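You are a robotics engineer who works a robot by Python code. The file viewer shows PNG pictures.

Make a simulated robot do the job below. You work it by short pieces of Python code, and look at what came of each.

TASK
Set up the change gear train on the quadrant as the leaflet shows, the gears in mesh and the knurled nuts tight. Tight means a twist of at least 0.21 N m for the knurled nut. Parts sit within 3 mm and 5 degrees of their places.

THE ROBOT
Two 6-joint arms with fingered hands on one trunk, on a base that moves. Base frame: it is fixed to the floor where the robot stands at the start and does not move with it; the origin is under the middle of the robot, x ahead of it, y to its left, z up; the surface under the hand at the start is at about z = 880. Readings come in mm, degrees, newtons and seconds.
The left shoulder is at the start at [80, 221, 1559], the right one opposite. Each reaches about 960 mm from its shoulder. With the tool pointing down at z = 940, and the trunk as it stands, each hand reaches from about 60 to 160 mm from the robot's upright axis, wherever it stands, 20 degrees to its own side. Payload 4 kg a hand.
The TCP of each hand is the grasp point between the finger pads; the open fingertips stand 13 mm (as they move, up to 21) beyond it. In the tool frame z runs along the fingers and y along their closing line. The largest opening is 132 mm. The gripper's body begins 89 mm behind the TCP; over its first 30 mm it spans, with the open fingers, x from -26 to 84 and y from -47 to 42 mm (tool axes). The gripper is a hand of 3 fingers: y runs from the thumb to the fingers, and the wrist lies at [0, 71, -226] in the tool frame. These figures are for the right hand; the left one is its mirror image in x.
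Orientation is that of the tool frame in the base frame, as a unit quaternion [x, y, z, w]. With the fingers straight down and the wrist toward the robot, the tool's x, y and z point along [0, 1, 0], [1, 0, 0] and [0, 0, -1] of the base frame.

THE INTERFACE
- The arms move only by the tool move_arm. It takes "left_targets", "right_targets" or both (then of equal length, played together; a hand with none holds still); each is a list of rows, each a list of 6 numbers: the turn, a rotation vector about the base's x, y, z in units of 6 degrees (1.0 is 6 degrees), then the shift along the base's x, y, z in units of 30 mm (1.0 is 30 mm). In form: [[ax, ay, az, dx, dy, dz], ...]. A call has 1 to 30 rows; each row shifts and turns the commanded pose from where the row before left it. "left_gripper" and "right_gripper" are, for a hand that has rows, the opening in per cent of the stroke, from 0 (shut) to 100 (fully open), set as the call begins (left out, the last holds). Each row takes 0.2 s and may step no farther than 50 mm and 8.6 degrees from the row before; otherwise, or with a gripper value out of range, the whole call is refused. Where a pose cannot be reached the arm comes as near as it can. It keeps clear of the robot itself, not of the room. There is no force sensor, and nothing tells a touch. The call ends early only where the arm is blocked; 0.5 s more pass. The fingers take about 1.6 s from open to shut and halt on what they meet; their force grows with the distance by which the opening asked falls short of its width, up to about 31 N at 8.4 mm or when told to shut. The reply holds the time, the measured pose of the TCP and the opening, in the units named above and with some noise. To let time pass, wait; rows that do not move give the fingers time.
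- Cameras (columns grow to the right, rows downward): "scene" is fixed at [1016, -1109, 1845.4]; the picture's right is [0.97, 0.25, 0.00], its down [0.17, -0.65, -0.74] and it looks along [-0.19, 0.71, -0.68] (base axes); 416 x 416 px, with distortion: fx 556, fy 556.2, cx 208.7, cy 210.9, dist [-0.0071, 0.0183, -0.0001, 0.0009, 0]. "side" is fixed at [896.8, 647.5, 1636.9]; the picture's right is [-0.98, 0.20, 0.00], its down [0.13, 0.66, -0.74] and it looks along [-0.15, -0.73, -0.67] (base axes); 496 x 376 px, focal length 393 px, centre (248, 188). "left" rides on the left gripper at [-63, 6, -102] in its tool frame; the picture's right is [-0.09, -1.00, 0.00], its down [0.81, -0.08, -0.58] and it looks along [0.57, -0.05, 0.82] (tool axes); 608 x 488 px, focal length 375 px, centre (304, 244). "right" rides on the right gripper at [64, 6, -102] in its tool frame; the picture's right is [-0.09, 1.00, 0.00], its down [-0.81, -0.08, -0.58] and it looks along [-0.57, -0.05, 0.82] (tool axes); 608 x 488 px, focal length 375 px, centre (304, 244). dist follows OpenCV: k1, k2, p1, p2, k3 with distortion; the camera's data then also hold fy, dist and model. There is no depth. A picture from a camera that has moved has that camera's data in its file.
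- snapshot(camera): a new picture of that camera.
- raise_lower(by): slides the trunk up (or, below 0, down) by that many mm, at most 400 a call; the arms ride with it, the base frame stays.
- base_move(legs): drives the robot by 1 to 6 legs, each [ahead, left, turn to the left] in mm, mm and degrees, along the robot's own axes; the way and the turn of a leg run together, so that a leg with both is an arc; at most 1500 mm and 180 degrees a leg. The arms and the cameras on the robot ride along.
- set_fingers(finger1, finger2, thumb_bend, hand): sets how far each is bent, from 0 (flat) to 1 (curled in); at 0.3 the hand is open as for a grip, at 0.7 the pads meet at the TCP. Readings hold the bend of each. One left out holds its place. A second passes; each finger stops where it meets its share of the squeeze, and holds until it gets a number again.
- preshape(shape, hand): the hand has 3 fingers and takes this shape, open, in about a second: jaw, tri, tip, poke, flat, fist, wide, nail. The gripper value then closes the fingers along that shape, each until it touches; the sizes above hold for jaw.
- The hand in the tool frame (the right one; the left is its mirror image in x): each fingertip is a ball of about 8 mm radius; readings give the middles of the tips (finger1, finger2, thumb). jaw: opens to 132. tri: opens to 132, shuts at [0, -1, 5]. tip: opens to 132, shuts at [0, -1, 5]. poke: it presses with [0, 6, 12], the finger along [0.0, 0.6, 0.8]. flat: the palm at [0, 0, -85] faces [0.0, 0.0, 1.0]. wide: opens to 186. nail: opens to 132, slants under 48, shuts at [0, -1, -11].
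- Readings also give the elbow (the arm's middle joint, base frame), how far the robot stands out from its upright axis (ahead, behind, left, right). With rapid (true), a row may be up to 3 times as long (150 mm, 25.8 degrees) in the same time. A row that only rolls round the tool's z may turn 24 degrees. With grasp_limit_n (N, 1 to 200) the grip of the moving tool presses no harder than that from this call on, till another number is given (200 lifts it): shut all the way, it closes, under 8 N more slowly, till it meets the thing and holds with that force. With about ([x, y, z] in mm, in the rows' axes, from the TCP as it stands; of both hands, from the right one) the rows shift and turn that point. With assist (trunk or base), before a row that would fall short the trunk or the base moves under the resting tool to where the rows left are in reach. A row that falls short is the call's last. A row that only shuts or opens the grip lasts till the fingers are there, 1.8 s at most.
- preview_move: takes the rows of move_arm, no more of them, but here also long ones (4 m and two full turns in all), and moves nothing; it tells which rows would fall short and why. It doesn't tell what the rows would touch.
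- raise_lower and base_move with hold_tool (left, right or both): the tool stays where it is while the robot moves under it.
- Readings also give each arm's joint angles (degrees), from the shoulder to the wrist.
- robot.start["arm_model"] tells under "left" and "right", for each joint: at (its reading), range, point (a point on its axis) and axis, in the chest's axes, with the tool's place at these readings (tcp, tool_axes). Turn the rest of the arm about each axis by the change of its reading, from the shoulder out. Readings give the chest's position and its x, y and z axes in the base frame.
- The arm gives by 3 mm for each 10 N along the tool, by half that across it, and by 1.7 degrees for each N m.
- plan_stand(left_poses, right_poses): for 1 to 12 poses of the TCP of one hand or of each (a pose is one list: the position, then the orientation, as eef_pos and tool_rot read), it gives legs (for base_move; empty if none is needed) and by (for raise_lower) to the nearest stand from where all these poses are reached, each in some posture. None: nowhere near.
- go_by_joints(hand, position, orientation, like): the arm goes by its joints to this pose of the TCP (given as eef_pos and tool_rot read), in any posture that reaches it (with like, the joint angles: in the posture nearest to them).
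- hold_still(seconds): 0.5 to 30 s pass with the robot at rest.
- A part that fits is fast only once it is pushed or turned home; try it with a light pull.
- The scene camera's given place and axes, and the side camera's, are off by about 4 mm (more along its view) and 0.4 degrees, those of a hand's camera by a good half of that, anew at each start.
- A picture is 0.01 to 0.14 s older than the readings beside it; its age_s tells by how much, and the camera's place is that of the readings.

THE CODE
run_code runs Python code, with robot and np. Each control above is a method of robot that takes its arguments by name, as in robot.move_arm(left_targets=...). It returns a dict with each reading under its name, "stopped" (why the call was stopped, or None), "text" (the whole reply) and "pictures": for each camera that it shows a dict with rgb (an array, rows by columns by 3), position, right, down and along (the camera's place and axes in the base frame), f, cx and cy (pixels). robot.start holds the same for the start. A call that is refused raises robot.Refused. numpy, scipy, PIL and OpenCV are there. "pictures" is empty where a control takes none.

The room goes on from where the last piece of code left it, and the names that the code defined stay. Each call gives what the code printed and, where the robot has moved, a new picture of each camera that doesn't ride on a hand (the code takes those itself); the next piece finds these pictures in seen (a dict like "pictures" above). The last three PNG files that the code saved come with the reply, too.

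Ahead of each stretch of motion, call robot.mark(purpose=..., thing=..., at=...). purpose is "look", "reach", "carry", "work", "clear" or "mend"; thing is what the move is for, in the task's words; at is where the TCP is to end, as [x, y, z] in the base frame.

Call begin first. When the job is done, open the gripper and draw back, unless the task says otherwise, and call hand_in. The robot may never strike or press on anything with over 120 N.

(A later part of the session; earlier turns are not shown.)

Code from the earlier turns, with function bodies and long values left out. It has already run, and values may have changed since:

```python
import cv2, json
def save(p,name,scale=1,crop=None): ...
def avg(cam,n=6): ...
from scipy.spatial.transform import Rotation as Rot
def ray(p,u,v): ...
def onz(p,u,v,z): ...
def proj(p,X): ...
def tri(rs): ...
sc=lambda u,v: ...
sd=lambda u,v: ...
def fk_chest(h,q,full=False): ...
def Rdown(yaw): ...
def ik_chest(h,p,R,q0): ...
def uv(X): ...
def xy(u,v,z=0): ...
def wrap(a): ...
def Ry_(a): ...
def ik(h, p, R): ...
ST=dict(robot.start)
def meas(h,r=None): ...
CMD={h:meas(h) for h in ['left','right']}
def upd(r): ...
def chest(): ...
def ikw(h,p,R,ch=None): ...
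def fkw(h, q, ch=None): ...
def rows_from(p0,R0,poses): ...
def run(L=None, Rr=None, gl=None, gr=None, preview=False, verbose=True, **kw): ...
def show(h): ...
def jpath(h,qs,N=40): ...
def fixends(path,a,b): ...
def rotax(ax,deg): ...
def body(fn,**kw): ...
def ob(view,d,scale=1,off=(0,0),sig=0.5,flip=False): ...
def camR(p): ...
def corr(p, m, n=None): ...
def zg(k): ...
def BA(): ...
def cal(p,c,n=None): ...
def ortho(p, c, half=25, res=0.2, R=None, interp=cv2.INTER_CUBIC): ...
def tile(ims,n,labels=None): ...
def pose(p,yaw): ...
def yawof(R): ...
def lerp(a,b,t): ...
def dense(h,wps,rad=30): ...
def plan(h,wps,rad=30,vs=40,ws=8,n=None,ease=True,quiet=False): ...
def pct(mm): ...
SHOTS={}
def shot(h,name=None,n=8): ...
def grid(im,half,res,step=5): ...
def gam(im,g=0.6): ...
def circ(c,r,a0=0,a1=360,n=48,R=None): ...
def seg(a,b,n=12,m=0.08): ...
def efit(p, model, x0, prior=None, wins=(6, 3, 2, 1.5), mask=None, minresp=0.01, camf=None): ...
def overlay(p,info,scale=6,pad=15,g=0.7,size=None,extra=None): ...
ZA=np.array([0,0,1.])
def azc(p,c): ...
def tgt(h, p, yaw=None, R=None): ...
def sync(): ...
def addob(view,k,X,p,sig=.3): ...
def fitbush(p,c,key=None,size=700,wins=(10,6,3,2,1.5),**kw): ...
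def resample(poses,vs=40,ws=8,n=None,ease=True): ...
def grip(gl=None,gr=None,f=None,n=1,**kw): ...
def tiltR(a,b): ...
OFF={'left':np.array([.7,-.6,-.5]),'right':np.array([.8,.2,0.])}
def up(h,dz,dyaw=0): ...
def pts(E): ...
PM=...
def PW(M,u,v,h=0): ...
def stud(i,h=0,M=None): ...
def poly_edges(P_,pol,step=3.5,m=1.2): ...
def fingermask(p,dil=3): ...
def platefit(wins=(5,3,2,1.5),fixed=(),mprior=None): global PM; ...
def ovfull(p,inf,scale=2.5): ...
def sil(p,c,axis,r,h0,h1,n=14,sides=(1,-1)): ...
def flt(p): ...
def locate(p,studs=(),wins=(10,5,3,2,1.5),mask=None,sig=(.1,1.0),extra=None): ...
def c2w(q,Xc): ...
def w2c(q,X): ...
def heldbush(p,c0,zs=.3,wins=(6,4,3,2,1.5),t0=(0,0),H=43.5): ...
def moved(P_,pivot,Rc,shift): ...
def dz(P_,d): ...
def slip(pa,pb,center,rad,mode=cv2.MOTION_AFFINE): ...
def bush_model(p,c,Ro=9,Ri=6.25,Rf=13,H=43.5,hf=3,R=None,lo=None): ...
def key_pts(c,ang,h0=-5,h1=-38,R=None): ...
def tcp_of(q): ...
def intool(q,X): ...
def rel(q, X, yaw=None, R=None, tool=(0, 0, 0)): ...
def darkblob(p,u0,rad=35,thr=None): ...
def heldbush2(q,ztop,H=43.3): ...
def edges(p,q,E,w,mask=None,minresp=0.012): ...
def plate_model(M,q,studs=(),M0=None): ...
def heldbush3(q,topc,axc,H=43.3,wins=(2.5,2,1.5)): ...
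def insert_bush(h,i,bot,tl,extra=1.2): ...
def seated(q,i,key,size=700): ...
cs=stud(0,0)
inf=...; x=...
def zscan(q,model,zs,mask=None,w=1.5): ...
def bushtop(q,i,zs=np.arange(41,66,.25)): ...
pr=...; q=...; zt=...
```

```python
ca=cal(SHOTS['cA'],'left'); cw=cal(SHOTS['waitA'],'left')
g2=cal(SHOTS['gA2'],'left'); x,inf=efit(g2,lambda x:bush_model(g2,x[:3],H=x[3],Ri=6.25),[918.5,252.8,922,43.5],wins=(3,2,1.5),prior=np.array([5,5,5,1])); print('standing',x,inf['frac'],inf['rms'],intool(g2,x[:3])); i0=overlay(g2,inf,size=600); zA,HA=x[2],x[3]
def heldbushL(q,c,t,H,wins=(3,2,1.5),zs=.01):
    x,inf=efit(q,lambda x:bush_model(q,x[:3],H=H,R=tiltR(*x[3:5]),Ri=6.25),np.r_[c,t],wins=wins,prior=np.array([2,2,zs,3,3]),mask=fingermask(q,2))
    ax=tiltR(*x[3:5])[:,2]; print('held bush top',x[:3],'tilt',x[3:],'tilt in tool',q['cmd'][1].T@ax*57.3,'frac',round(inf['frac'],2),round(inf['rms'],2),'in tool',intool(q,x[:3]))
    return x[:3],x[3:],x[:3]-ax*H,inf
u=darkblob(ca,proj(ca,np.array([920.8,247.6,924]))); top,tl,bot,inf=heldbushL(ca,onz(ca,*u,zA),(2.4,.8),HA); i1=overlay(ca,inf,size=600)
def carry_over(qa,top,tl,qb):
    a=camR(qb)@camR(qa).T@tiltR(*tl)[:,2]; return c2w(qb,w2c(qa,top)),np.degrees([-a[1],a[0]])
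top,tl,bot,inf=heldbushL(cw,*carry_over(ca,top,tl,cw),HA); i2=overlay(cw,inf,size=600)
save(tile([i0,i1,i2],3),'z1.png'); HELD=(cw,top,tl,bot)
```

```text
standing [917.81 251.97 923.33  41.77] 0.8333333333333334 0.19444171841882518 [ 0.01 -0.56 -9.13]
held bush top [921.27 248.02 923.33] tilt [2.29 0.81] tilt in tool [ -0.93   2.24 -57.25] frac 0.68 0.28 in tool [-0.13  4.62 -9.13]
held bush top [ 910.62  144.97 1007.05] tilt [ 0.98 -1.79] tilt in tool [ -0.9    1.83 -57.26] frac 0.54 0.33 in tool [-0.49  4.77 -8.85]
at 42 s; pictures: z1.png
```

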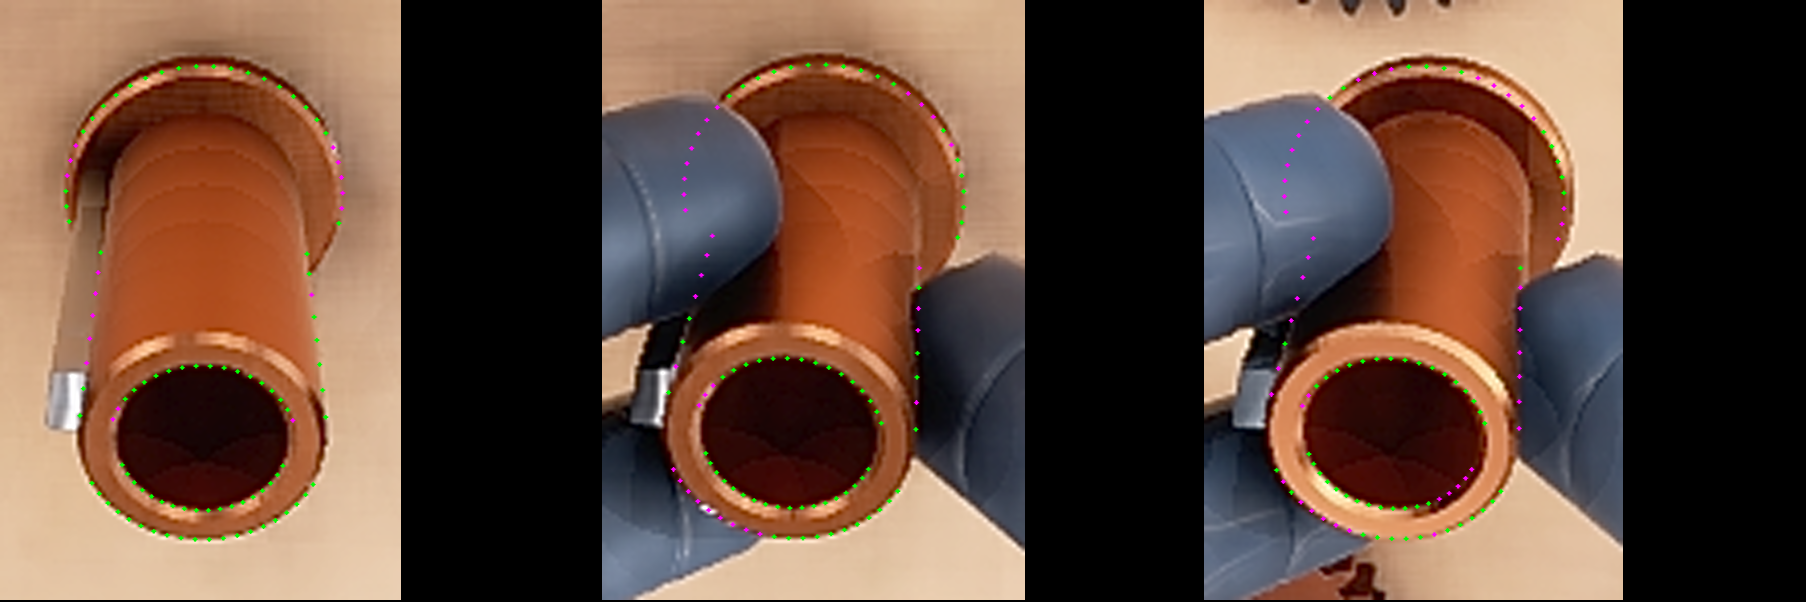

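```python
def bush_model(p,c,Ro=9,Ri=6.25,Rf=13,H=44,hf=3,R=None,lo=None):
    ax=ZA if R is None else R[:,2]; a=azc(p,c)
    E=[circ(c-ax*.75,Ro,a+115,a+245,20,R)+(0,), circ(c-ax*.75,Ri,a+110,a+250,18,R)+(1,), circ(c,Ri+.55,a-70,a+70,18,R)+(1,)]
    E+=[e+(0,) for e in sil(p,c,ax,Ro,-(lo or H-14),-2,8)]
    E+=[circ(c-ax*(H-.6),Rf,a-85,a+85,40,R)+(1,)]
    return E
ims=[]
for nm in ['hA','gA','gA2']:
    g2=cal(SHOTS[nm],'left'); c=[917.9,250.3,924] if nm=='hA' else [918,252,923.3]
    x,inf=efit(g2,lambda x:bush_model(g2,x[:3],H=x[3],Rf=x[4]),np.r_[c,44,13],wins=(1.5,1.2,1),prior=np.array([5,5,5,2,.5])); print('standing',x,inf['frac'],inf['rms'],intool(g2,x[:3])); ims.append(overlay(g2,inf,size=600))
zA,HA,RFA=x[2],x[3],x[4]
def heldbushL(q,c,t,H=44,wins=(2,1.5,1.2),zs=.01):
    x,inf=efit(q,lambda x:bush_model(q,x[:3],H=H,R=tiltR(*x[3:5]),Ri=6.25,Rf=RFA),np.r_[c,t],wins=wins,prior=np.array([2,2,zs,3,3]),mask=fingermask(q,2))
    ax=tiltR(*x[3:5])[:,2]; print('held bush top',x[:3],'tilt',x[3:],'tilt in tool',q['cmd'][1].T@ax*57.3,'frac',round(inf['frac'],2),round(inf['rms'],2),'in tool',intool(q,x[:3]))
    return x[:3],x[3:],x[:3]-ax*H,inf
top,tl,bot,inf=heldbushL(ca,onz(ca,*proj(ca,np.array([921.27,248.02,923.33])),zA),(2.3,.8),HA); ims.append(overlay(ca,inf,size=600))
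c,t=carry_over(ca,top,tl,cw); top,tl,bot,inf=heldbushL(cw,c,t*1.25,HA); ims.append(overlay(cw,inf,size=600))
save(tile(ims,3),'z1.png'); HELD=(cw,top,tl,bot)
```

```text
standing [917.65 250.32 924.9   44.55  12.99] 0.9821428571428571 0.23132019378859117 [-2.03  2.45 36.1 ]
standing [917.74 251.48 924.55  43.96  13.15] 0.9375 0.1827737578325485 [ 3.77 -2.44 -6.85]
standing [917.76 251.92 923.42  43.8   13.16] 0.875 0.2061105041793486 [-0.06 -0.55 -9.22]
held bush top [921.22 247.98 923.42] tilt [2.25 0.86] tilt in tool [ -0.87   2.25 -57.25] frac 0.72 0.26 in tool [-0.2   4.63 -9.22]
held bush top [ 910.53  144.98 1007.14] tilt [ 2.15 -2.49] tilt in tool [ -0.81   3.18 -57.21] frac 0.73 0.24 in tool [-0.57  4.81 -8.95]
at 42 s; pictures: z1.png
```

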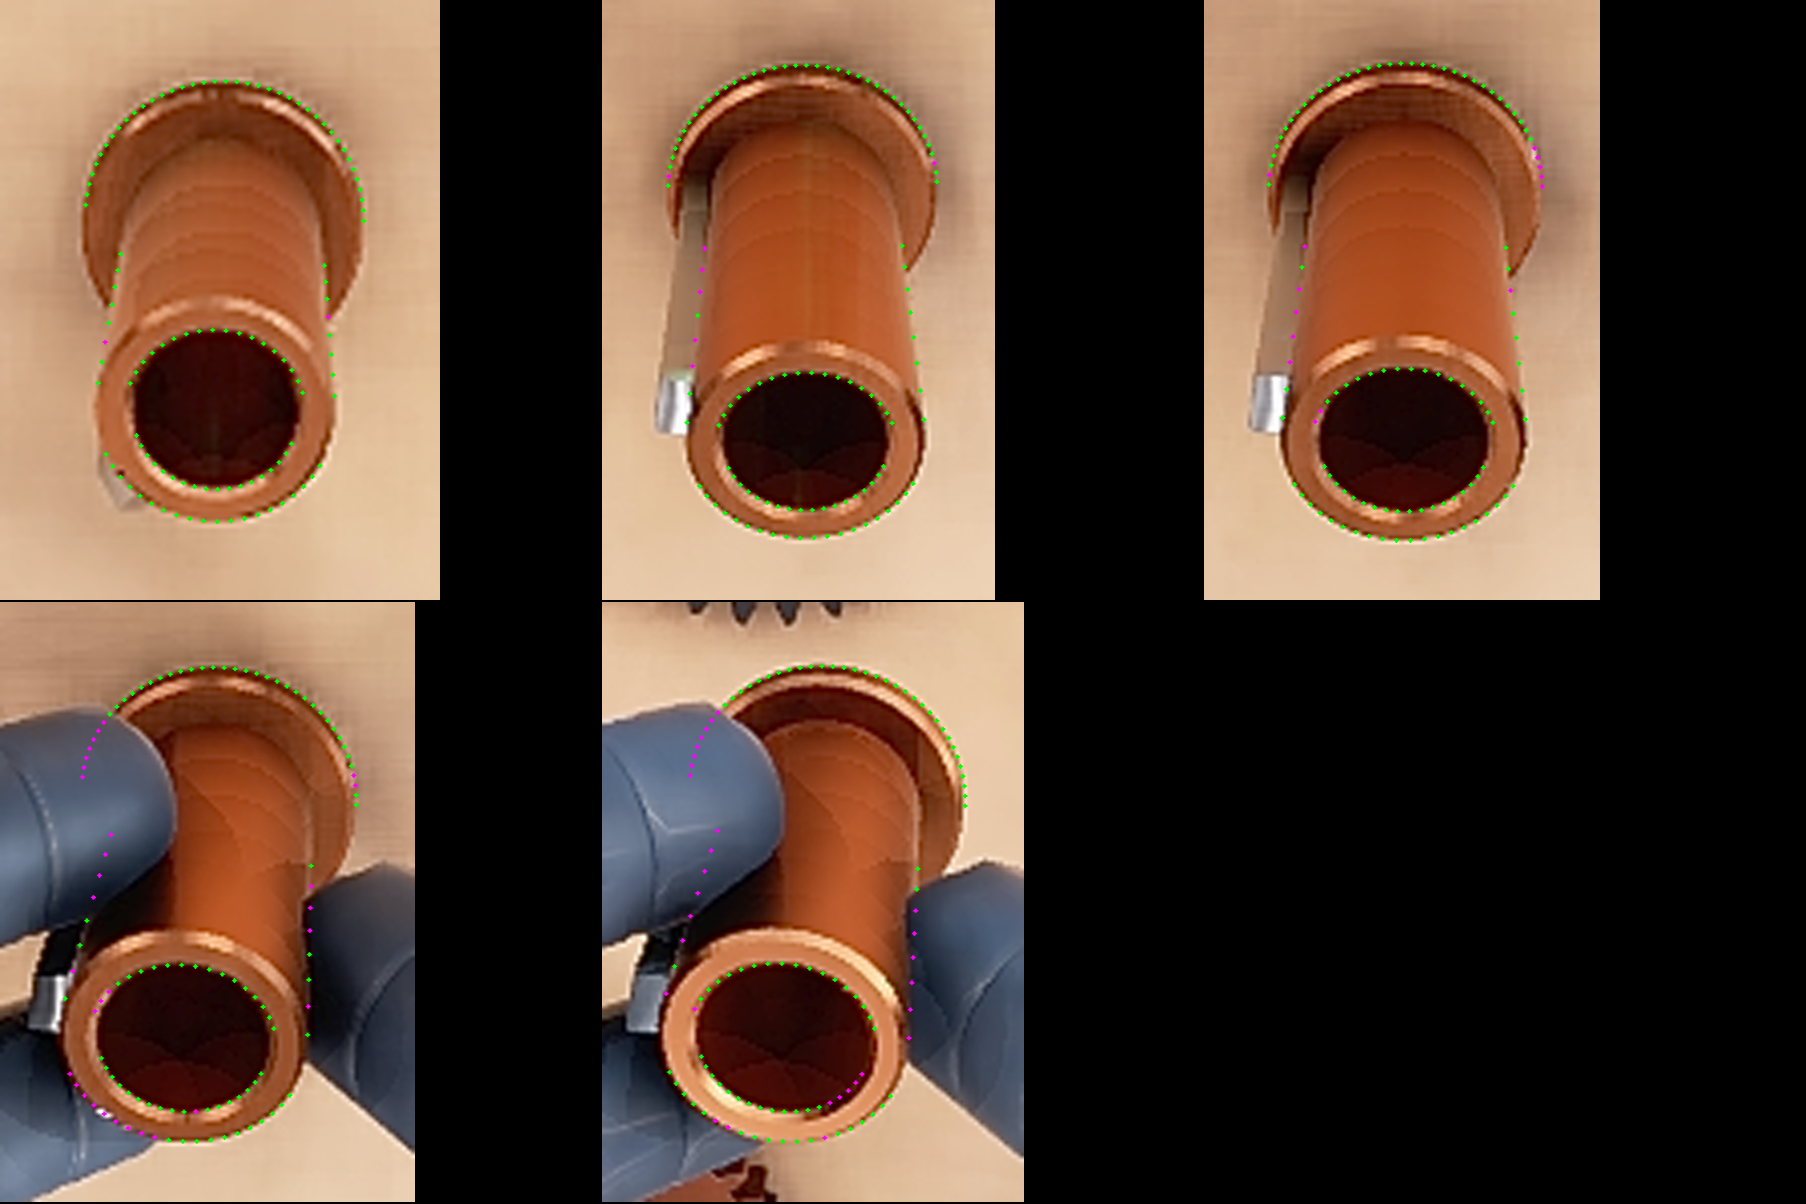

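```python
def hover_pose(q,bot,tl,X,yaw):
    # command that brings the held part's bottom centre (seen in q) upright to X, hand yaw as given
    h=q['hand']; T=tcp_of(q); R=q['cmd'][1]; b=R.T@(bot-T); Ru=tiltR(*tl).T@R; Rn=rotax(ZA,wrap(yaw-yawof(Ru)))@Ru
    return (np.asarray(X)-Rn@b-OFF[h],Rn)
robot.mark(purpose='clear',thing='keyed bush on the spindle stud',at=(CMD['right'][0]+[0,0,75]).tolist())
grip(None,pct(40),verbose=False)
prr=shot('right','C_rel')
park=pose(xy(-90,620,1005),140)
sR=plan('right',[(CMD['right'][0]+[0,0,82],Rdown(149)),park],rad=16,vs=42)
hov=hover_pose(cw,bot,tl,stud(1,PM['ht']+7),137)
sL=plan('left',[lerp(dz(CMD['left'],8),dz(hov,10),.5),dz(hov,10),hov],rad=[60,8],vs=42,n=len(sR)+2)
sL=[CMD['left']]*1+sL
print([ (uv(a[0])-uv(b[0])).round()[0] for a,b in zip(sL,sR)])
run(sL,sR,preview=True)
robot.mark(purpose='carry',thing='keyed bush onto stud 1',at=hov[0].tolist())
run(sL,sR)
pl=shot('left','A_s1'); q=locate(pl,(1,),sig=(.2,2)); 
c,t=carry_over(cw,top,tl,q); top2,tl2,bot2,inf=heldbushL(q,c,t,HA); print('bottom - tip',bot2-stud(1,PM['ht']))
save(overlay(q,inf,size=800,pad=30),'z1.png'); save(ovfull(pl,q['inf'],2.5),'z2.png')
```

```text
right tips [[12.4, 28.1, 4.9], [-13.2, 30.9, 5.8], [0.6, -29.0, 3.9]] [0.58, 0.56, 0.58]
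right rows 13 min margin -6.8 max joint step 353.4
left rows 15 min margin 28.9 max joint step 5.9
[np.float64(431.0), np.float64(412.0), np.float64(400.0), np.float64(403.0), np.float64(405.0), np.float64(408.0), np.float64(411.0), np.float64(413.0), np.float64(416.0), np.float64(418.0), np.float64(407.0), np.float64(383.0), np.float64(349.0)]
right hand would fall short: row 6, 7, 8, 9, 10, 11, 12 (row 6: joint 6 at its end (1 is at the shoulder); short by 9.0 mm and 0.0 degrees; another posture of the arm reaches the last pose; with assist the robot looks for a place from which the rows are in reach)
left fingertips at the last pose, as now bent (base frame): [[639.0, -228.0, 993.0], [625.0, -247.0, 993.0], [650.0, -254.0, 993.0]]
right fingertips at the last pose, as now bent (base frame): [[389.0, -459.0, 1000.0], [402.0, -438.0, 1000.0], [440.0, -486.0, 1001.0]]
t=45.2 left pos [ 813.8    5.2 1004.8] err [174.83 250.84   6.31] roterr [-0.29 -2.58 62.78] open 7.8
t=45.2 right pos [ 580.1 -318.9  998.6] err [163.   148.57  -6.4 ] roterr [ 0.1  -0.21  4.92] open 41.6
code27:24: RuntimeWarning: Mean of empty slice.
  print('locate',x,'inliers',inf['inl'].sum(),'of',(T[2]>0).sum(),'rms',round(float(np.sqrt((r[inf['inl']]**2).mean())),2)); return q
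numpy/_core/_methods.py:144: RuntimeWarning: invalid value encountered in scalar divide
  ret = ret.dtype.type(ret / rcount)
locate [0. 0. 0. 0. 0. 0.] inliers 0 of 0 rms nan
held bush top [ 809.81    2.96 1013.98] tilt [0.48 0.08] tilt in tool [ -0.51   2.8  -57.23] frac 0.74 0.28 in tool [-34.38 -54.38 -11.69]
bottom - tip [172.93 246.31  13.78]
at 45 s; pictures: scene, side, z1.png, z2.png
```

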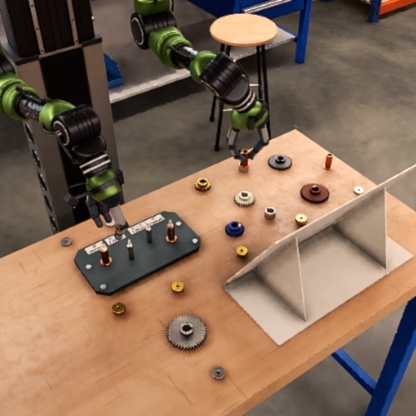

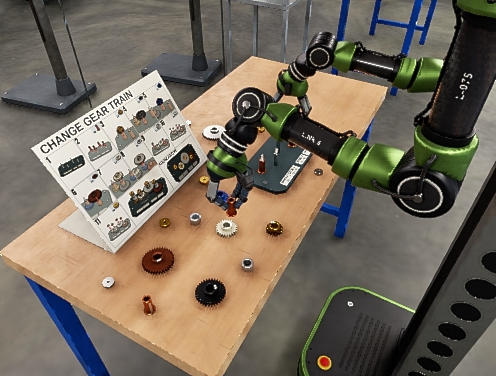

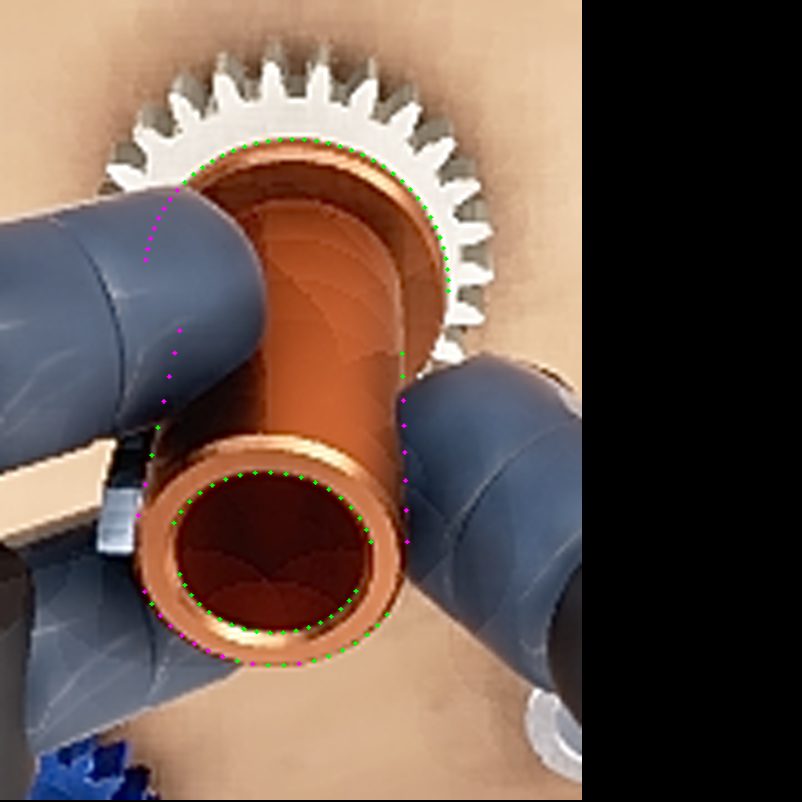

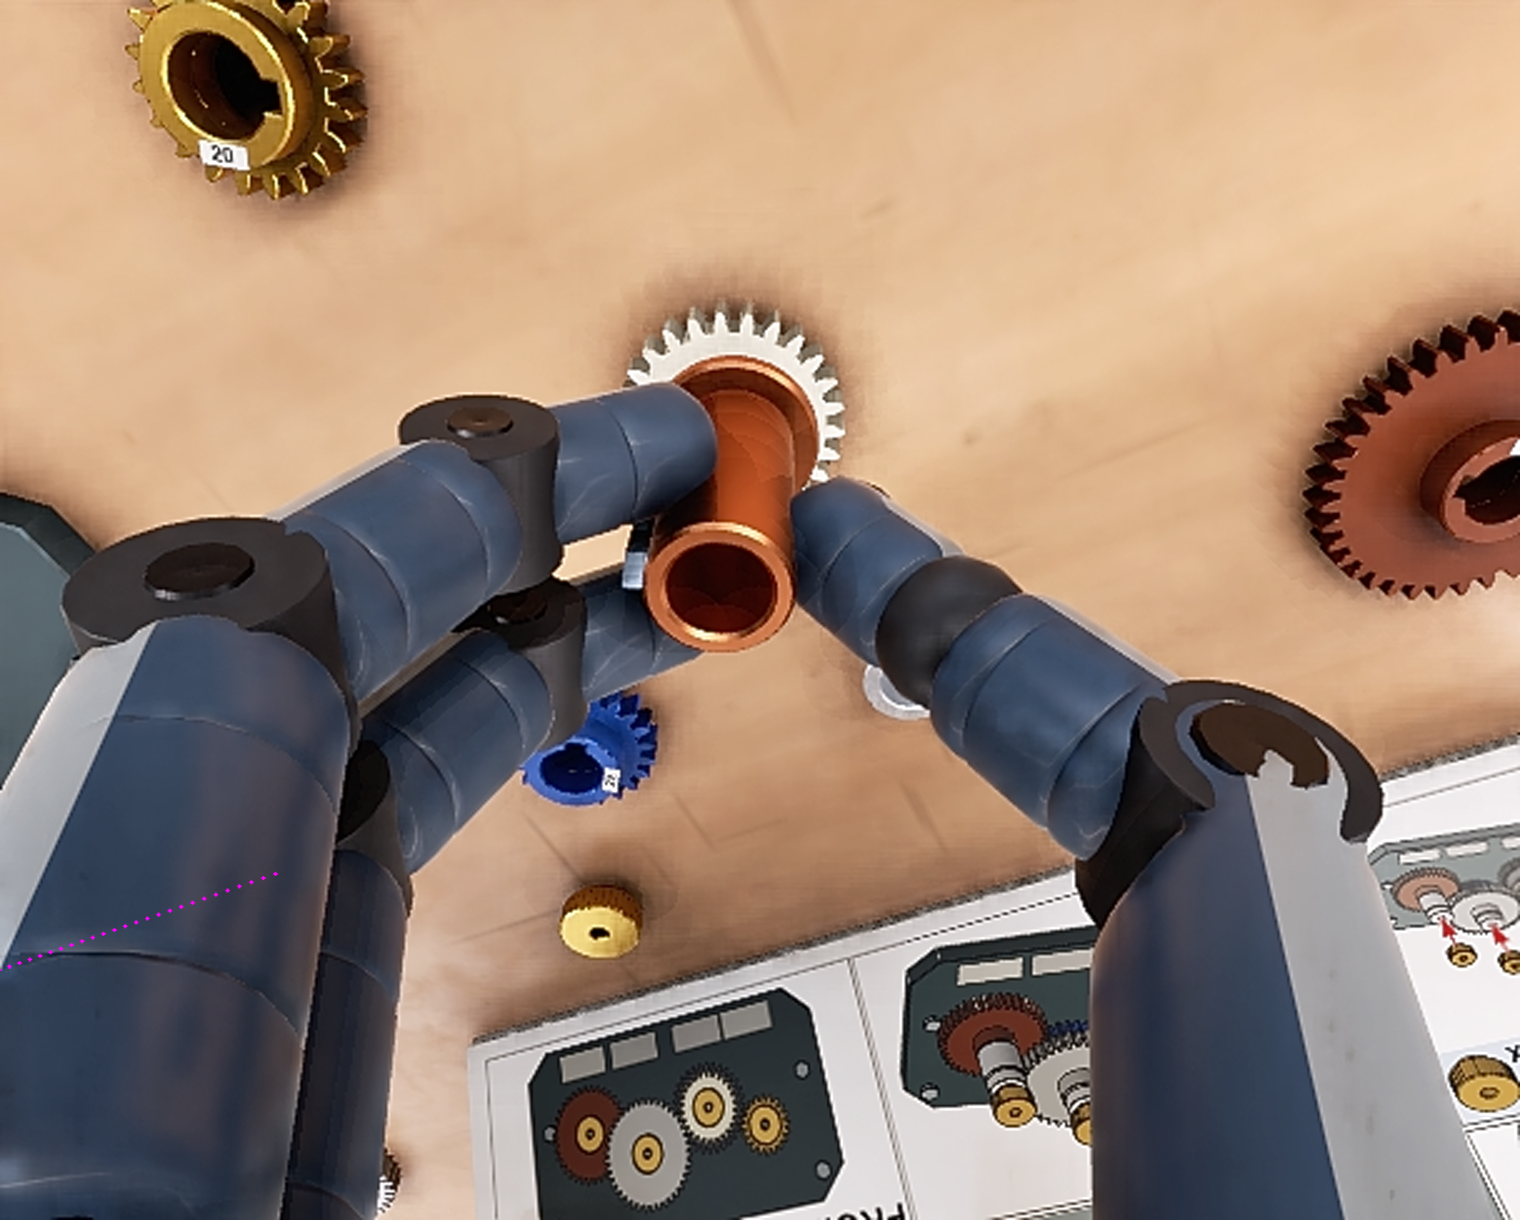

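```python
print(ST['text'])
for i in (4,5,6): print(i,sL[i][0]-meas('left')[0],np.degrees(Rot.from_matrix(sL[i][1]@meas('left')[1].T).as_rotvec()),sR[i][0]-meas('right')[0],np.degrees(Rot.from_matrix(sR[i][1]@meas('right')[1].T).as_rotvec()))
```

```text
time_s: 45.2
left_eef_pos: [813.8, 5.2, 1004.8]
left_tool_rot: [0.818, -0.575, -0.011, 0.0]
left_opening: 7.8
left_shape: jaw
left_bend: [0.67, 0.69, 0.68]
left_fingertips: [[-11.7, 13.2, 5.8], [12.4, 9.7, 5.2], [-0.3, -12.1, 4.2]]
left_joint angles: [-3.8, -8.1, 0.0, 108.0, -35.6, -83.1, -116.4]
left_elbow: [506.9, 220.3, 1211.2]
right_eef_pos: [580.1, -318.9, 998.6]
right_tool_rot: [-0.461, 0.887, 0.0, 0.002]
right_opening: 41.6
right_shape: jaw
right_bend: [0.58, 0.58, 0.58]
right_fingertips: [[12.4, 28.1, 4.9], [-11.5, 28.0, 4.4], [0.6, -29.0, 3.9]]
right_joint angles: [-12.9, -7.4, 0.0, 106.1, -4.8, -58.6, -172.2]
right_elbow: [218.4, -111.4, 1209.3]
right hand out of reach, approached as far as the arm can: row 6 (row 6: joint 6 at its end (1 is at the shoulder); short by 11.0 mm and 0.0 degrees)
left joints allow a turn about the tool's z of: [50.0, -50.0]
right joints allow a turn about the tool's z of: [100.0, 0.0]
trunk travel left (down, up): [-840.0, 0.0]
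robot x, y, heading: [308.9, 99.3, -41.3]
stands out: [547.0, 290.0, 316.0, 307.0]
chest position: [313.2, 99.2, 1587.6]
chest axes: [[0.7513, -0.6599, -0.0013], [0.6599, 0.7513, 0.0], [0.001, -0.0009, 1.0]]
4 [19.77 34.07 -0.17] [-0.2  -0.15  7.68] [23.91 21.53 -1.87] [-0.11  0.2   1.35]
5 [-1.95  2.28  1.16] [-0.15  0.16 -0.18] [-6.63 -6.26 -0.52] [-0.11  0.2   0.33]
6 [-23.67 -29.52   2.34] [-0.1   0.47 -8.04] [-37.17 -34.06   0.83] [-0.1  0.2 -0.7]
at 45 s; pictures: none, as the robot has not moved
```

```python
CMD['left']=sL[5]; CMD['right']=(meas('right')[0]-OFF['right'],sR[5][1])
_run=run
class Halt(Exception): pass
def run(L=None,Rr=None,gl=None,gr=None,check=True,**kw):
    if check:
        for h,s in (('left',L),('right',Rr)):
            if s:
                m=min(ikw(h,*x)[1] for x in s)
                if m<1.5: raise Halt(f'{h} margin {m}')
        n=max(len(L or []),len(Rr or []))
        if 1<n<=30:
            a={h+'_targets':rows_from(*CMD[h],list(s)+[s[-1]]*(n-len(s))) for h,s in (('left',L),('right',Rr)) if s}
            t=robot.preview_move(**a)['text']
            if 'every row is in reach' not in t: raise Halt(t)
    r=_run(L,Rr,gl,gr,**kw)
    if r is not None and ('out of reach' in r['text'] or r['stopped'] or 'short' in r['text']): print(r['text']); raise Halt('ended short')
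    return r
park=pose(xy(-130,620,1005),85)
sR=plan('right',[park],vs=42)
sL=plan('left',[dz(hov,10),hov],rad=8,vs=42,n=len(sR))
print([ (uv(a[0])-uv(b[0])).round()[0] for a,b in zip(sL,sR)])
run(sL,sR)
pl=shot('left','A_s1'); q=locate(pl,(1,),sig=(.2,2)); print('tcp-cmd',tcp_of(q)-CMD['left'][0])
c,t=carry_over(cw,top,tl,q); top2,tl2,bot2,inf=heldbushL(q,c,t,HA); print('bottom - tip',bot2-stud(1,PM['ht']))
save(overlay(q,inf,size=800,pad=30),'z1.png'); save(ovfull(pl,q['inf'],2.5),'z2.png')
```

```text
right rows 10 min margin 1.3 max joint step 4.4
left rows 11 min margin 30.7 max joint step 5.3
[np.float64(399.0), np.float64(396.0), np.float64(394.0), np.float64(392.0), np.float64(390.0), np.float64(387.0), np.float64(385.0), np.float64(371.0), np.float64(359.0), np.float64(353.0)]
Traceback (most recent call last):
  File "code43", line 23, in <module>
    run(sL,sR)
    ~~~^^^^^^^
  File "code43", line 10, in run
    if m<1.5: raise Halt(f'{h} margin {m}')
              ^^^^^^^^^^^^^^^^^^^^^^^^^^^^^
Halt: right margin 1.3040276190743896
at 45 s; pictures: none, as the robot has not moved
```

```python
sR=plan('right',[(lerp(CMD['right'],park,.3)[0],lerp(CMD['right'],park,.45)[1]),park],vs=42)
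sL=plan('left',[dz(hov,10),hov],rad=8,vs=42,n=len(sR))
run(sL,sR)
pl=shot('left','A_s1'); q=locate(pl,(1,),sig=(.2,2)); print('tcp-cmd',tcp_of(q)-CMD['left'][0])
c,t=carry_over(cw,top,tl,q); top2,tl2,bot2,inf=heldbushL(q,c,t,HA); print('bottom - tip',bot2-stud(1,PM['ht']))
save(overlay(q,inf,size=800,pad=30),'z1.png'); save(ovfull(pl,q['inf'],2.5),'z2.png')
```

```text
right rows 11 min margin 2.0 max joint step 5.9
left rows 11 min margin 30.7 max joint step 5.3
t=48.9 left pos [ 641.5 -244.5  999.8] err [2.53 1.14 1.31] roterr [0.12 0.21 0.31] open 7.8
t=48.9 right pos [ 392.5 -496.5 1004.1] err [ 1.11  1.61 -0.9 ] roterr [ 0.01  0.23 -0.16] open 41.6
locate [ 0.1   0.   -0.16  1.58  1.78 -1.36] inliers 152 of 170 rms 0.27
tcp-cmd [ 3.6   1.04 -0.71]
held bush top [ 639.74 -242.09 1007.2 ] tilt [2.05 1.25] tilt in tool [ -0.16   0.87 -57.29] frac 0.64 0.21 in tool [-0.03  4.29 -9.2 ]
bottom - tip [1.96 2.46 7.04]
at 49 s; pictures: scene, side, z1.png, z2.png
```

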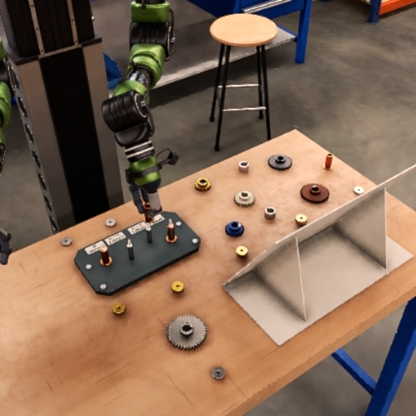

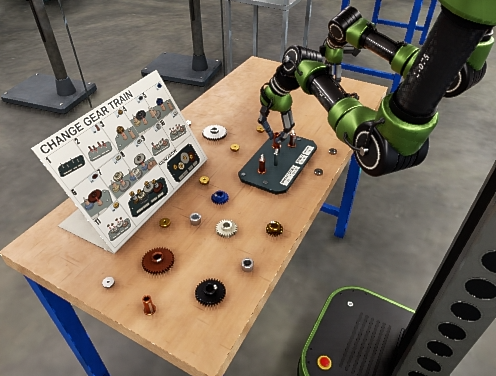

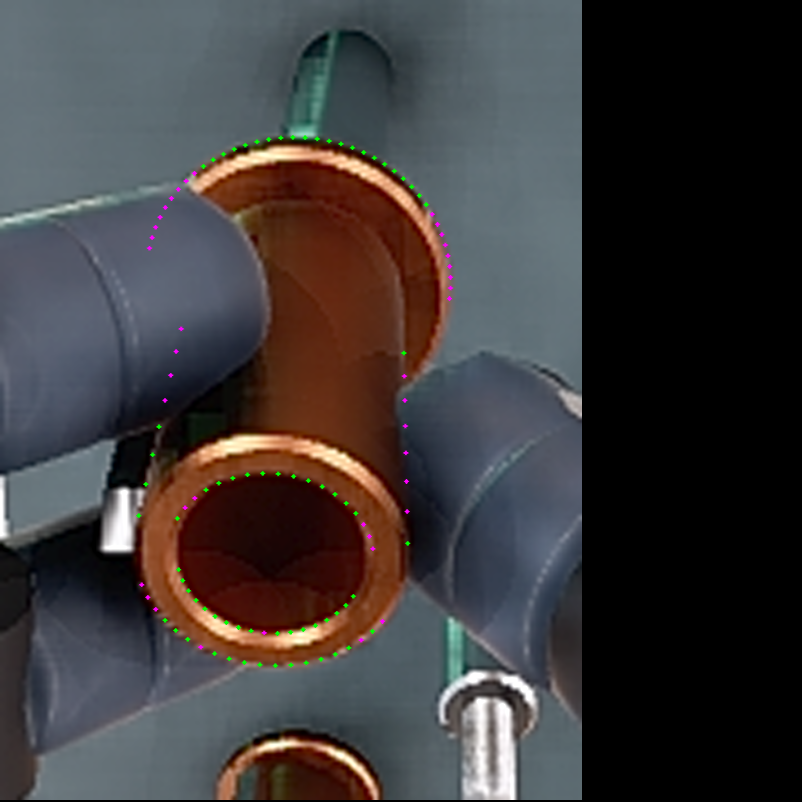

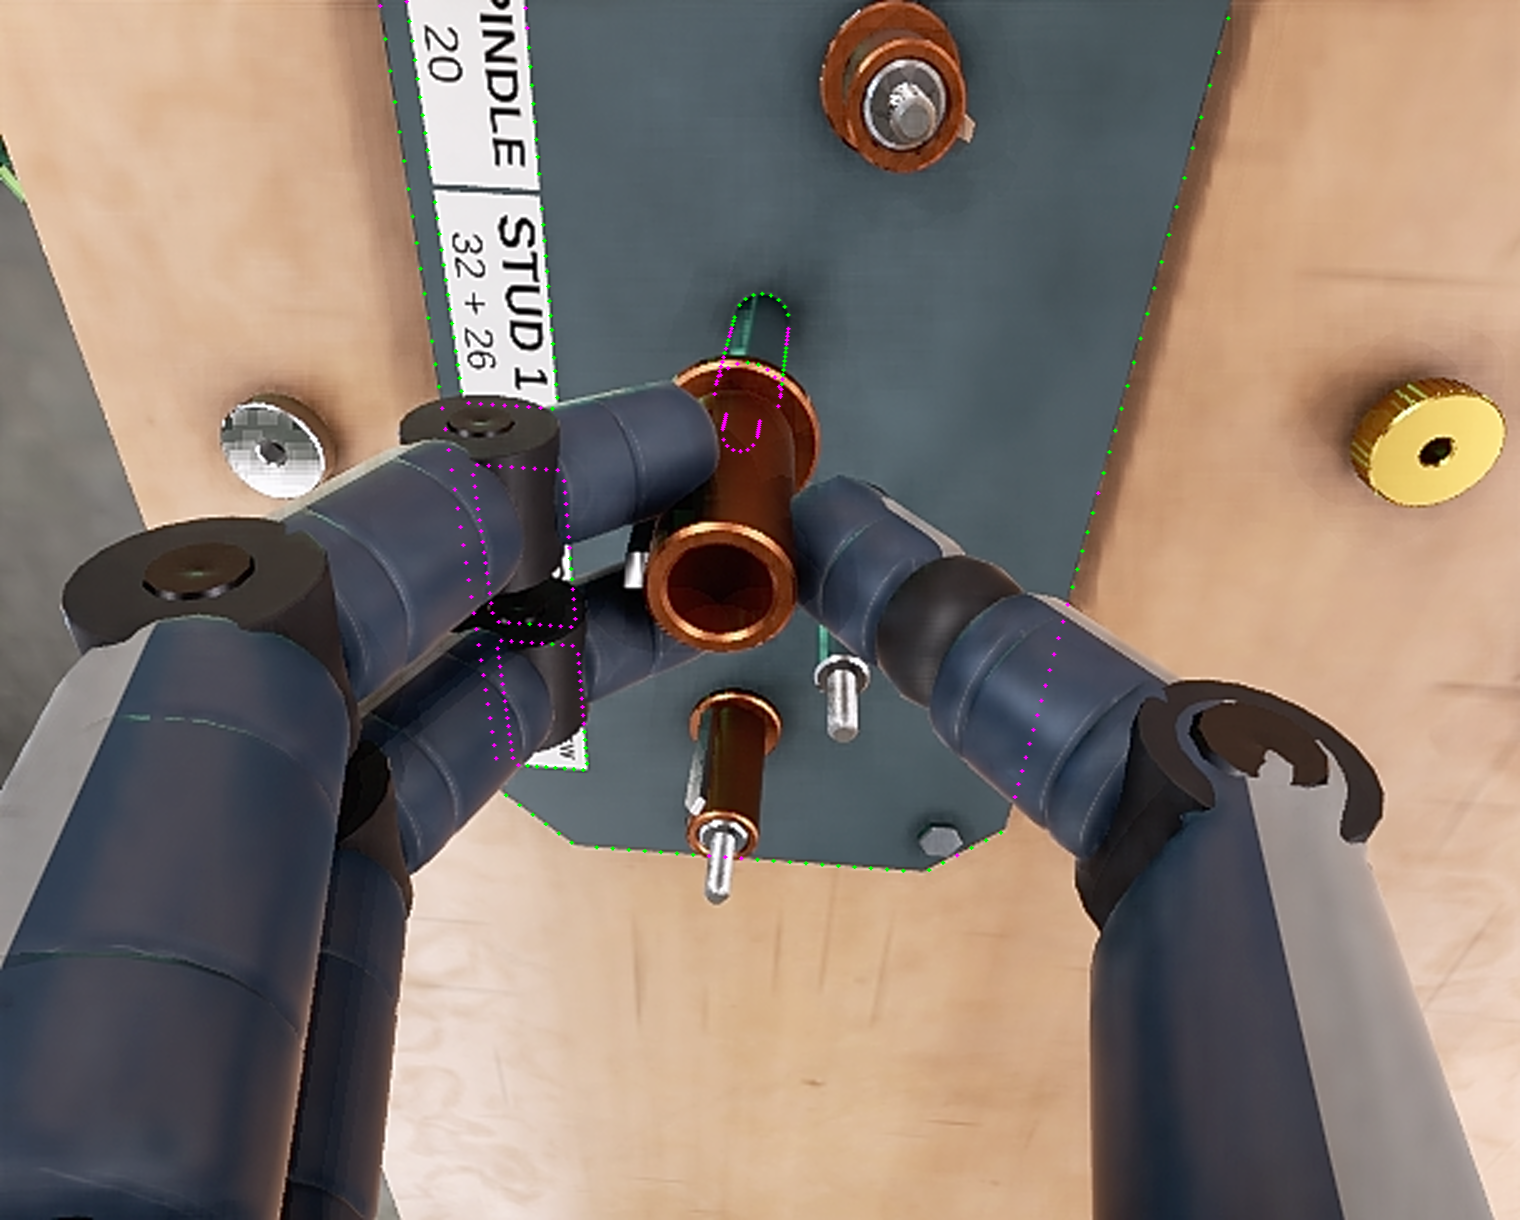

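```python
Rt=CMD['left'][1]; a_t=np.array([-.55,2.8,-57.2]); a_t/=np.linalg.norm(a_t); a=Rt@a_t; tl3=np.degrees([-a[1],a[0]]); bot3=top2-a*HA
print(tl3,bot3-stud(1,PM['ht']))
def bush_in1(h,i,bot,tl):
    e=bot-stud(i,PM['ht']); P1=moved(CMD[h],bot,tiltR(*tl).T,np.r_[-e[:2],0]); zb=bot[2]-PM['z']
    s=[dz(P1,-2)]+[dz(P1,-(zb-k)) for k in (zb-8,54,49,46,43.5,41,38,35)]
    robot.mark(purpose='carry',thing='keyed bush onto its stud',at=dz(P1,-zb)[0].tolist())
    return run(s,None)
bush_in1('left',1,bot3,tl3)
pl2=shot('left','A_in'); q2=locate(pl2,sig=(.2,2)); print('tcp-cmd',tcp_of(q2)-CMD['left'][0])
d=slip(pl,pl2,proj(q,top2),28); print(d, c2w(q2,w2c(q,bot3))-stud(1,0))
def bush_in2(h,gap):
    P2=CMD[h]; g=gap+1.0
    return run([dz(P2,-g*k) for k in (.17,.42,.67,.85,.96,1,1)],None)
if np.abs(d[0]).max()<3:
    bush_in2('left',(c2w(q2,w2c(q,bot3))-stud(1,0))[2])
    pl3=shot('left','A_in2'); q3=locate(pl3,sig=(.2,2)); zt=bushtop(q3,1); print('tcp-cmd',tcp_of(q3)-CMD['left'][0])
    def showbush(q,i,zt,key=None,size=800):
        u=proj(q,pts(bush_model(q,stud(i,zt)))); return overlay(q,dict(u=u,inl=np.ones(len(u),bool)),size=size,pad=40,extra=None if key is None else proj(q,key_pts(stud(i,zt),key)))
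    save(showbush(q3,1,zt,137),'z1.png')
```

```text
[0.45 0.11] [2.84 1.23 7.  ]
t=51.0 left pos [ 637.3 -247.7  971. ] err [ 1.23 -1.11  6.99] roterr [-0.21  0.1   0.47] open 8.8
locate [ 0.1  -0.04 -0.19  0.7   1.38 -0.72] inliers 118 of 124 rms 0.29
tcp-cmd [ 2.   -0.41  6.49]
(array([-1.44,  5.  ]), 0.9959057569503784, 0.978) [-1.19 -1.81 42.19]
at 51 s; pictures: scene, side
```

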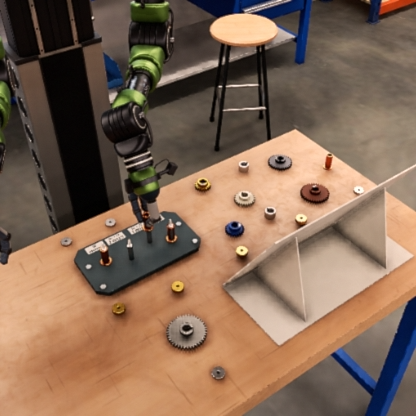

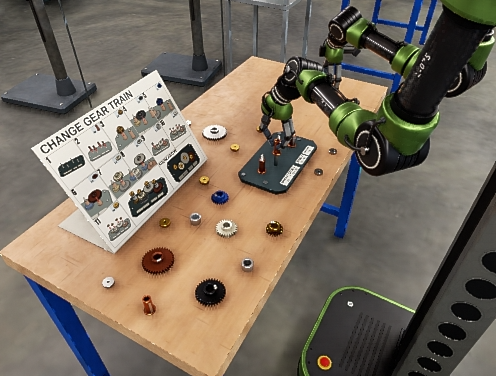

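```python
def bush_model(p,c,Ro=9,Ri=6.25,Rf=13,H=44,hf=3,R=None,lo=None,dark=False):
    ax=ZA if R is None else R[:,2]; a=azc(p,c)
    E=[circ(c-ax*.75,Ro,a+115,a+245,20,R)+(0,), circ(c-ax*.75,Ri,a+110,a+250,18,R)+(1,), circ(c,Ri+.55,a-70,a+70,18,R)+(1,)]
    E+=[e+(0,) for e in sil(p,c,ax,Ro,-(lo or H-14),-2,8)]
    if dark: E+=[circ(c-ax*(H-.6),Rf,a-45,a+45,20,R)+(1,),circ(c-ax*(H-2.3),Rf-.1,a+65,a+115,12,R)+(-1,),circ(c-ax*(H-2.3),Rf-.1,a-115,a-65,12,R)+(-1,)]
    else: E+=[circ(c-ax*(H-.6),Rf,a-85,a+85,40,R)+(1,)]
    return E
def heldbushL(q,c,t,H=44,wins=(2,1.5,1.2),zs=.01,dark=False):
    x,inf=efit(q,lambda x:bush_model(q,x[:3],H=H,R=tiltR(*x[3:5]),Ri=6.25,Rf=RFA,dark=dark),np.r_[c,t],wins=wins,prior=np.array([2,2,zs,3,3]),mask=fingermask(q,2))
    ax=tiltR(*x[3:5])[:,2]; print('held bush top',x[:3],'tilt',x[3:],'frac',round(inf['frac'],2),round(inf['rms'],2),'in tool',intool(q,x[:3]))
    return x[:3],x[3:],x[:3]-ax*H,inf
t_,tl_,b_,inf=heldbushL(q,top2,tl3,HA,dark=True); print(b_-stud(1)); i0=overlay(q,inf,size=800,pad=30)
c=onz(q2,*(proj(q,top2)+d[0]),PM['z']+44+HA-.3)
t4,tl4,b4,inf=heldbushL(q2,c,(0,0),HA,dark=True,wins=(3,2,1.5)); print(b4-stud(1)); print(ST['left_fingertips'])
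save(tile([i0,overlay(q2,inf,size=800,pad=30)],2),'z1.png')
```

```text
held bush top [ 639.74 -242.09 1007.2 ] tilt [2.05 1.24] frac 0.64 0.21 in tool [-0.03  4.29 -9.2 ]
[ 1.97  2.45 69.54]
held bush top [ 634.87 -245.01  981.39] tilt [1.02 2.14] frac 0.51 0.29 in tool [  0.62   4.22 -10.7 ]
[-3.59 -1.25 43.74]
[[-12.4, 12.0, 3.3], [12.0, 10.1, 4.1], [0.2, -11.2, 4.0]]
at 51 s; pictures: z1.png
```

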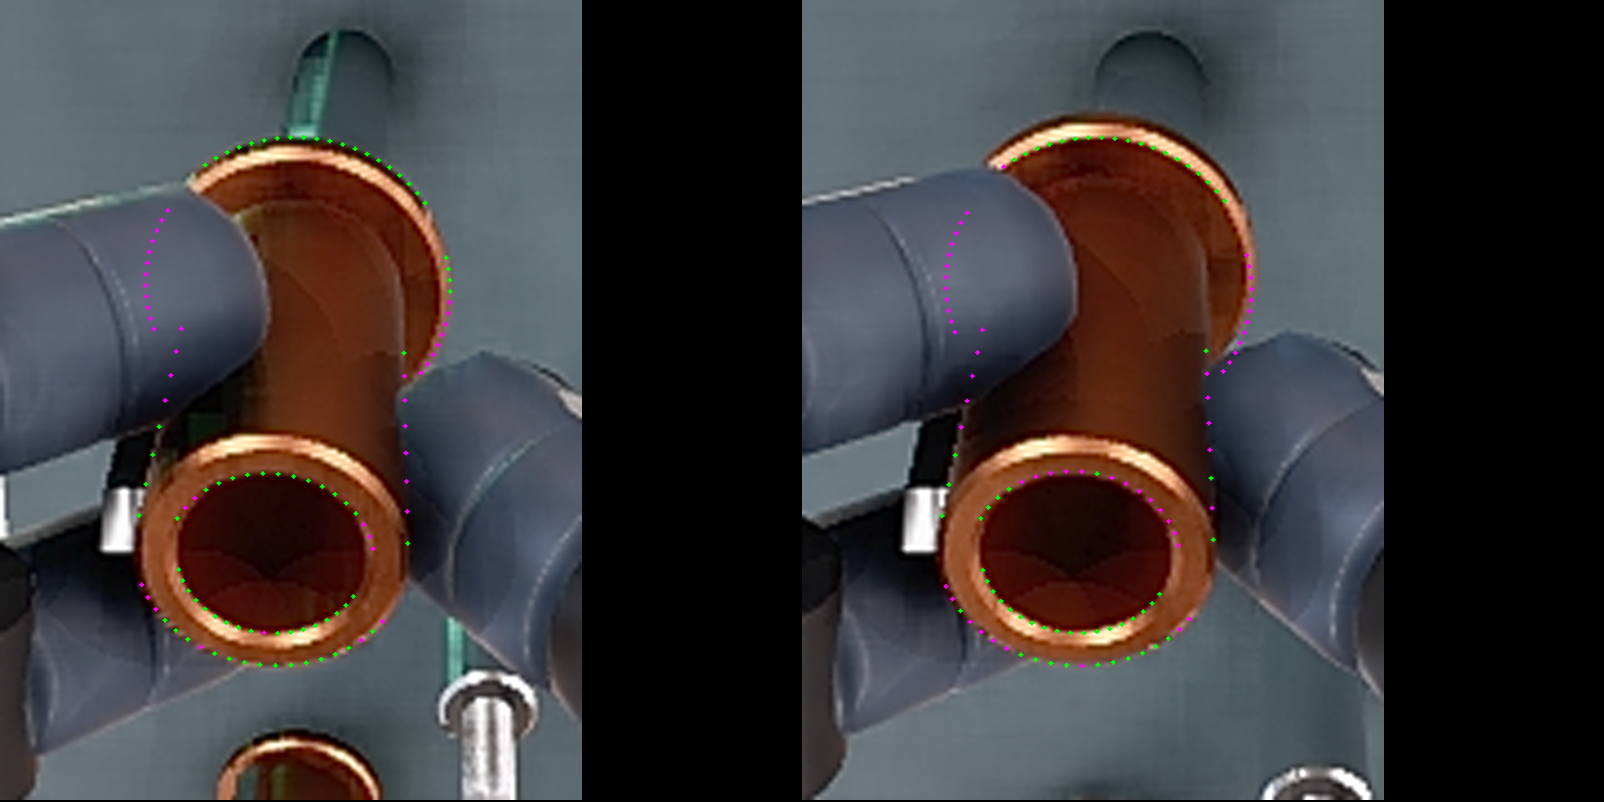

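```python
def heldbushM(q,c,H=44,t0=(0,0),dark=True,span=2.):
    import io,contextlib
    best=None; xa=q['cmd'][1][:,0]; tx=np.cross(ZA,xa)[:2]
    for k in np.arange(-span,span+.1,1.):
        with contextlib.redirect_stdout(io.StringIO()): r=heldbushL(q,c,np.array(t0)+tx*k,H,dark=dark,wins=(2,1.5,1.2))
        # outside of the flange must not be copper
        ax=tiltR(*r[1])[:,2]; a=azc(q,r[0]); u=proj(q,circ(r[0]-ax*(H-.6),RFA+.7,a-35,a+35,12)[0]); col=np.array([q['rgb'][int(round(v)),int(round(w))] for w,v in u]).astype(float)
        pen=((col[:,0]-col[:,2])>(15 if dark else 95)).mean(); s=r[3]['frac']-pen
        if best is None or s>best[0]: best=(s,r)
    r=best[1]; print('held bush top',r[0],'tilt',r[1],'score',round(best[0],2),'in tool',intool(q,r[0])); return r
t4,tl4,b4,inf=heldbushM(q2,c,HA,(2,.5)); e=b4-stud(1); print(e); i0=overlay(q2,inf,size=800,pad=30)
P1=moved(CMD['left'],b4-[0,0,7],tiltR(*tl4).T,np.r_[-e[:2],0])
robot.mark(purpose='mend',thing='keyed bush caught on the shoulder of stud 1',at=dz(P1,9)[0].tolist())
run([dz(CMD['left'],6),dz(CMD['left'],9),dz(P1,9),dz(P1,9)],None)
pl3=shot('left','A_in2'); q3=locate(pl3,sig=(.2,2)); print('tcp-cmd',tcp_of(q3)-CMD['left'][0])
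c3,t3=carry_over(q2,t4,tl4,q3); d=slip(pl2,pl3,proj(q2,t4),28); print(d); c3=onz(q3,*(proj(q3,c3)+d[0]),c3[2]+d[0][1]*.35)
t5,tl5,b5,inf=heldbushM(q3,c3,HA,t3); print(b5-stud(1))
save(tile([i0,overlay(q3,inf,size=800,pad=30)],2),'z1.png')
```

```text
held bush top [ 634.71 -245.1   981.4 ] tilt [ 3.36 -0.3 ] score 0.69 in tool [  0.79   4.28 -10.7 ]
[-1.88  0.45 43.78]
t=52.2 left pos [ 641.  -244.9  973.4] err [2.88 0.18 0.21] roterr [-0.03 -0.06  0.37] open 8.7
locate [ 0.2  -0.08 -0.24  1.8   0.15 -0.58] inliers 118 of 123 rms 0.28
tcp-cmd [ 2.91  0.4  -0.62]
(array([ 1.77, -3.03]), 0.9991587996482849, 0.985)
held bush top [ 638.41 -241.74  982.  ] tilt [-0.4   0.76] score 0.66 in tool [-0.    4.05 -9.39]
[ 1.01  0.93 44.31]
at 52 s; pictures: scene, side, z1.png
```

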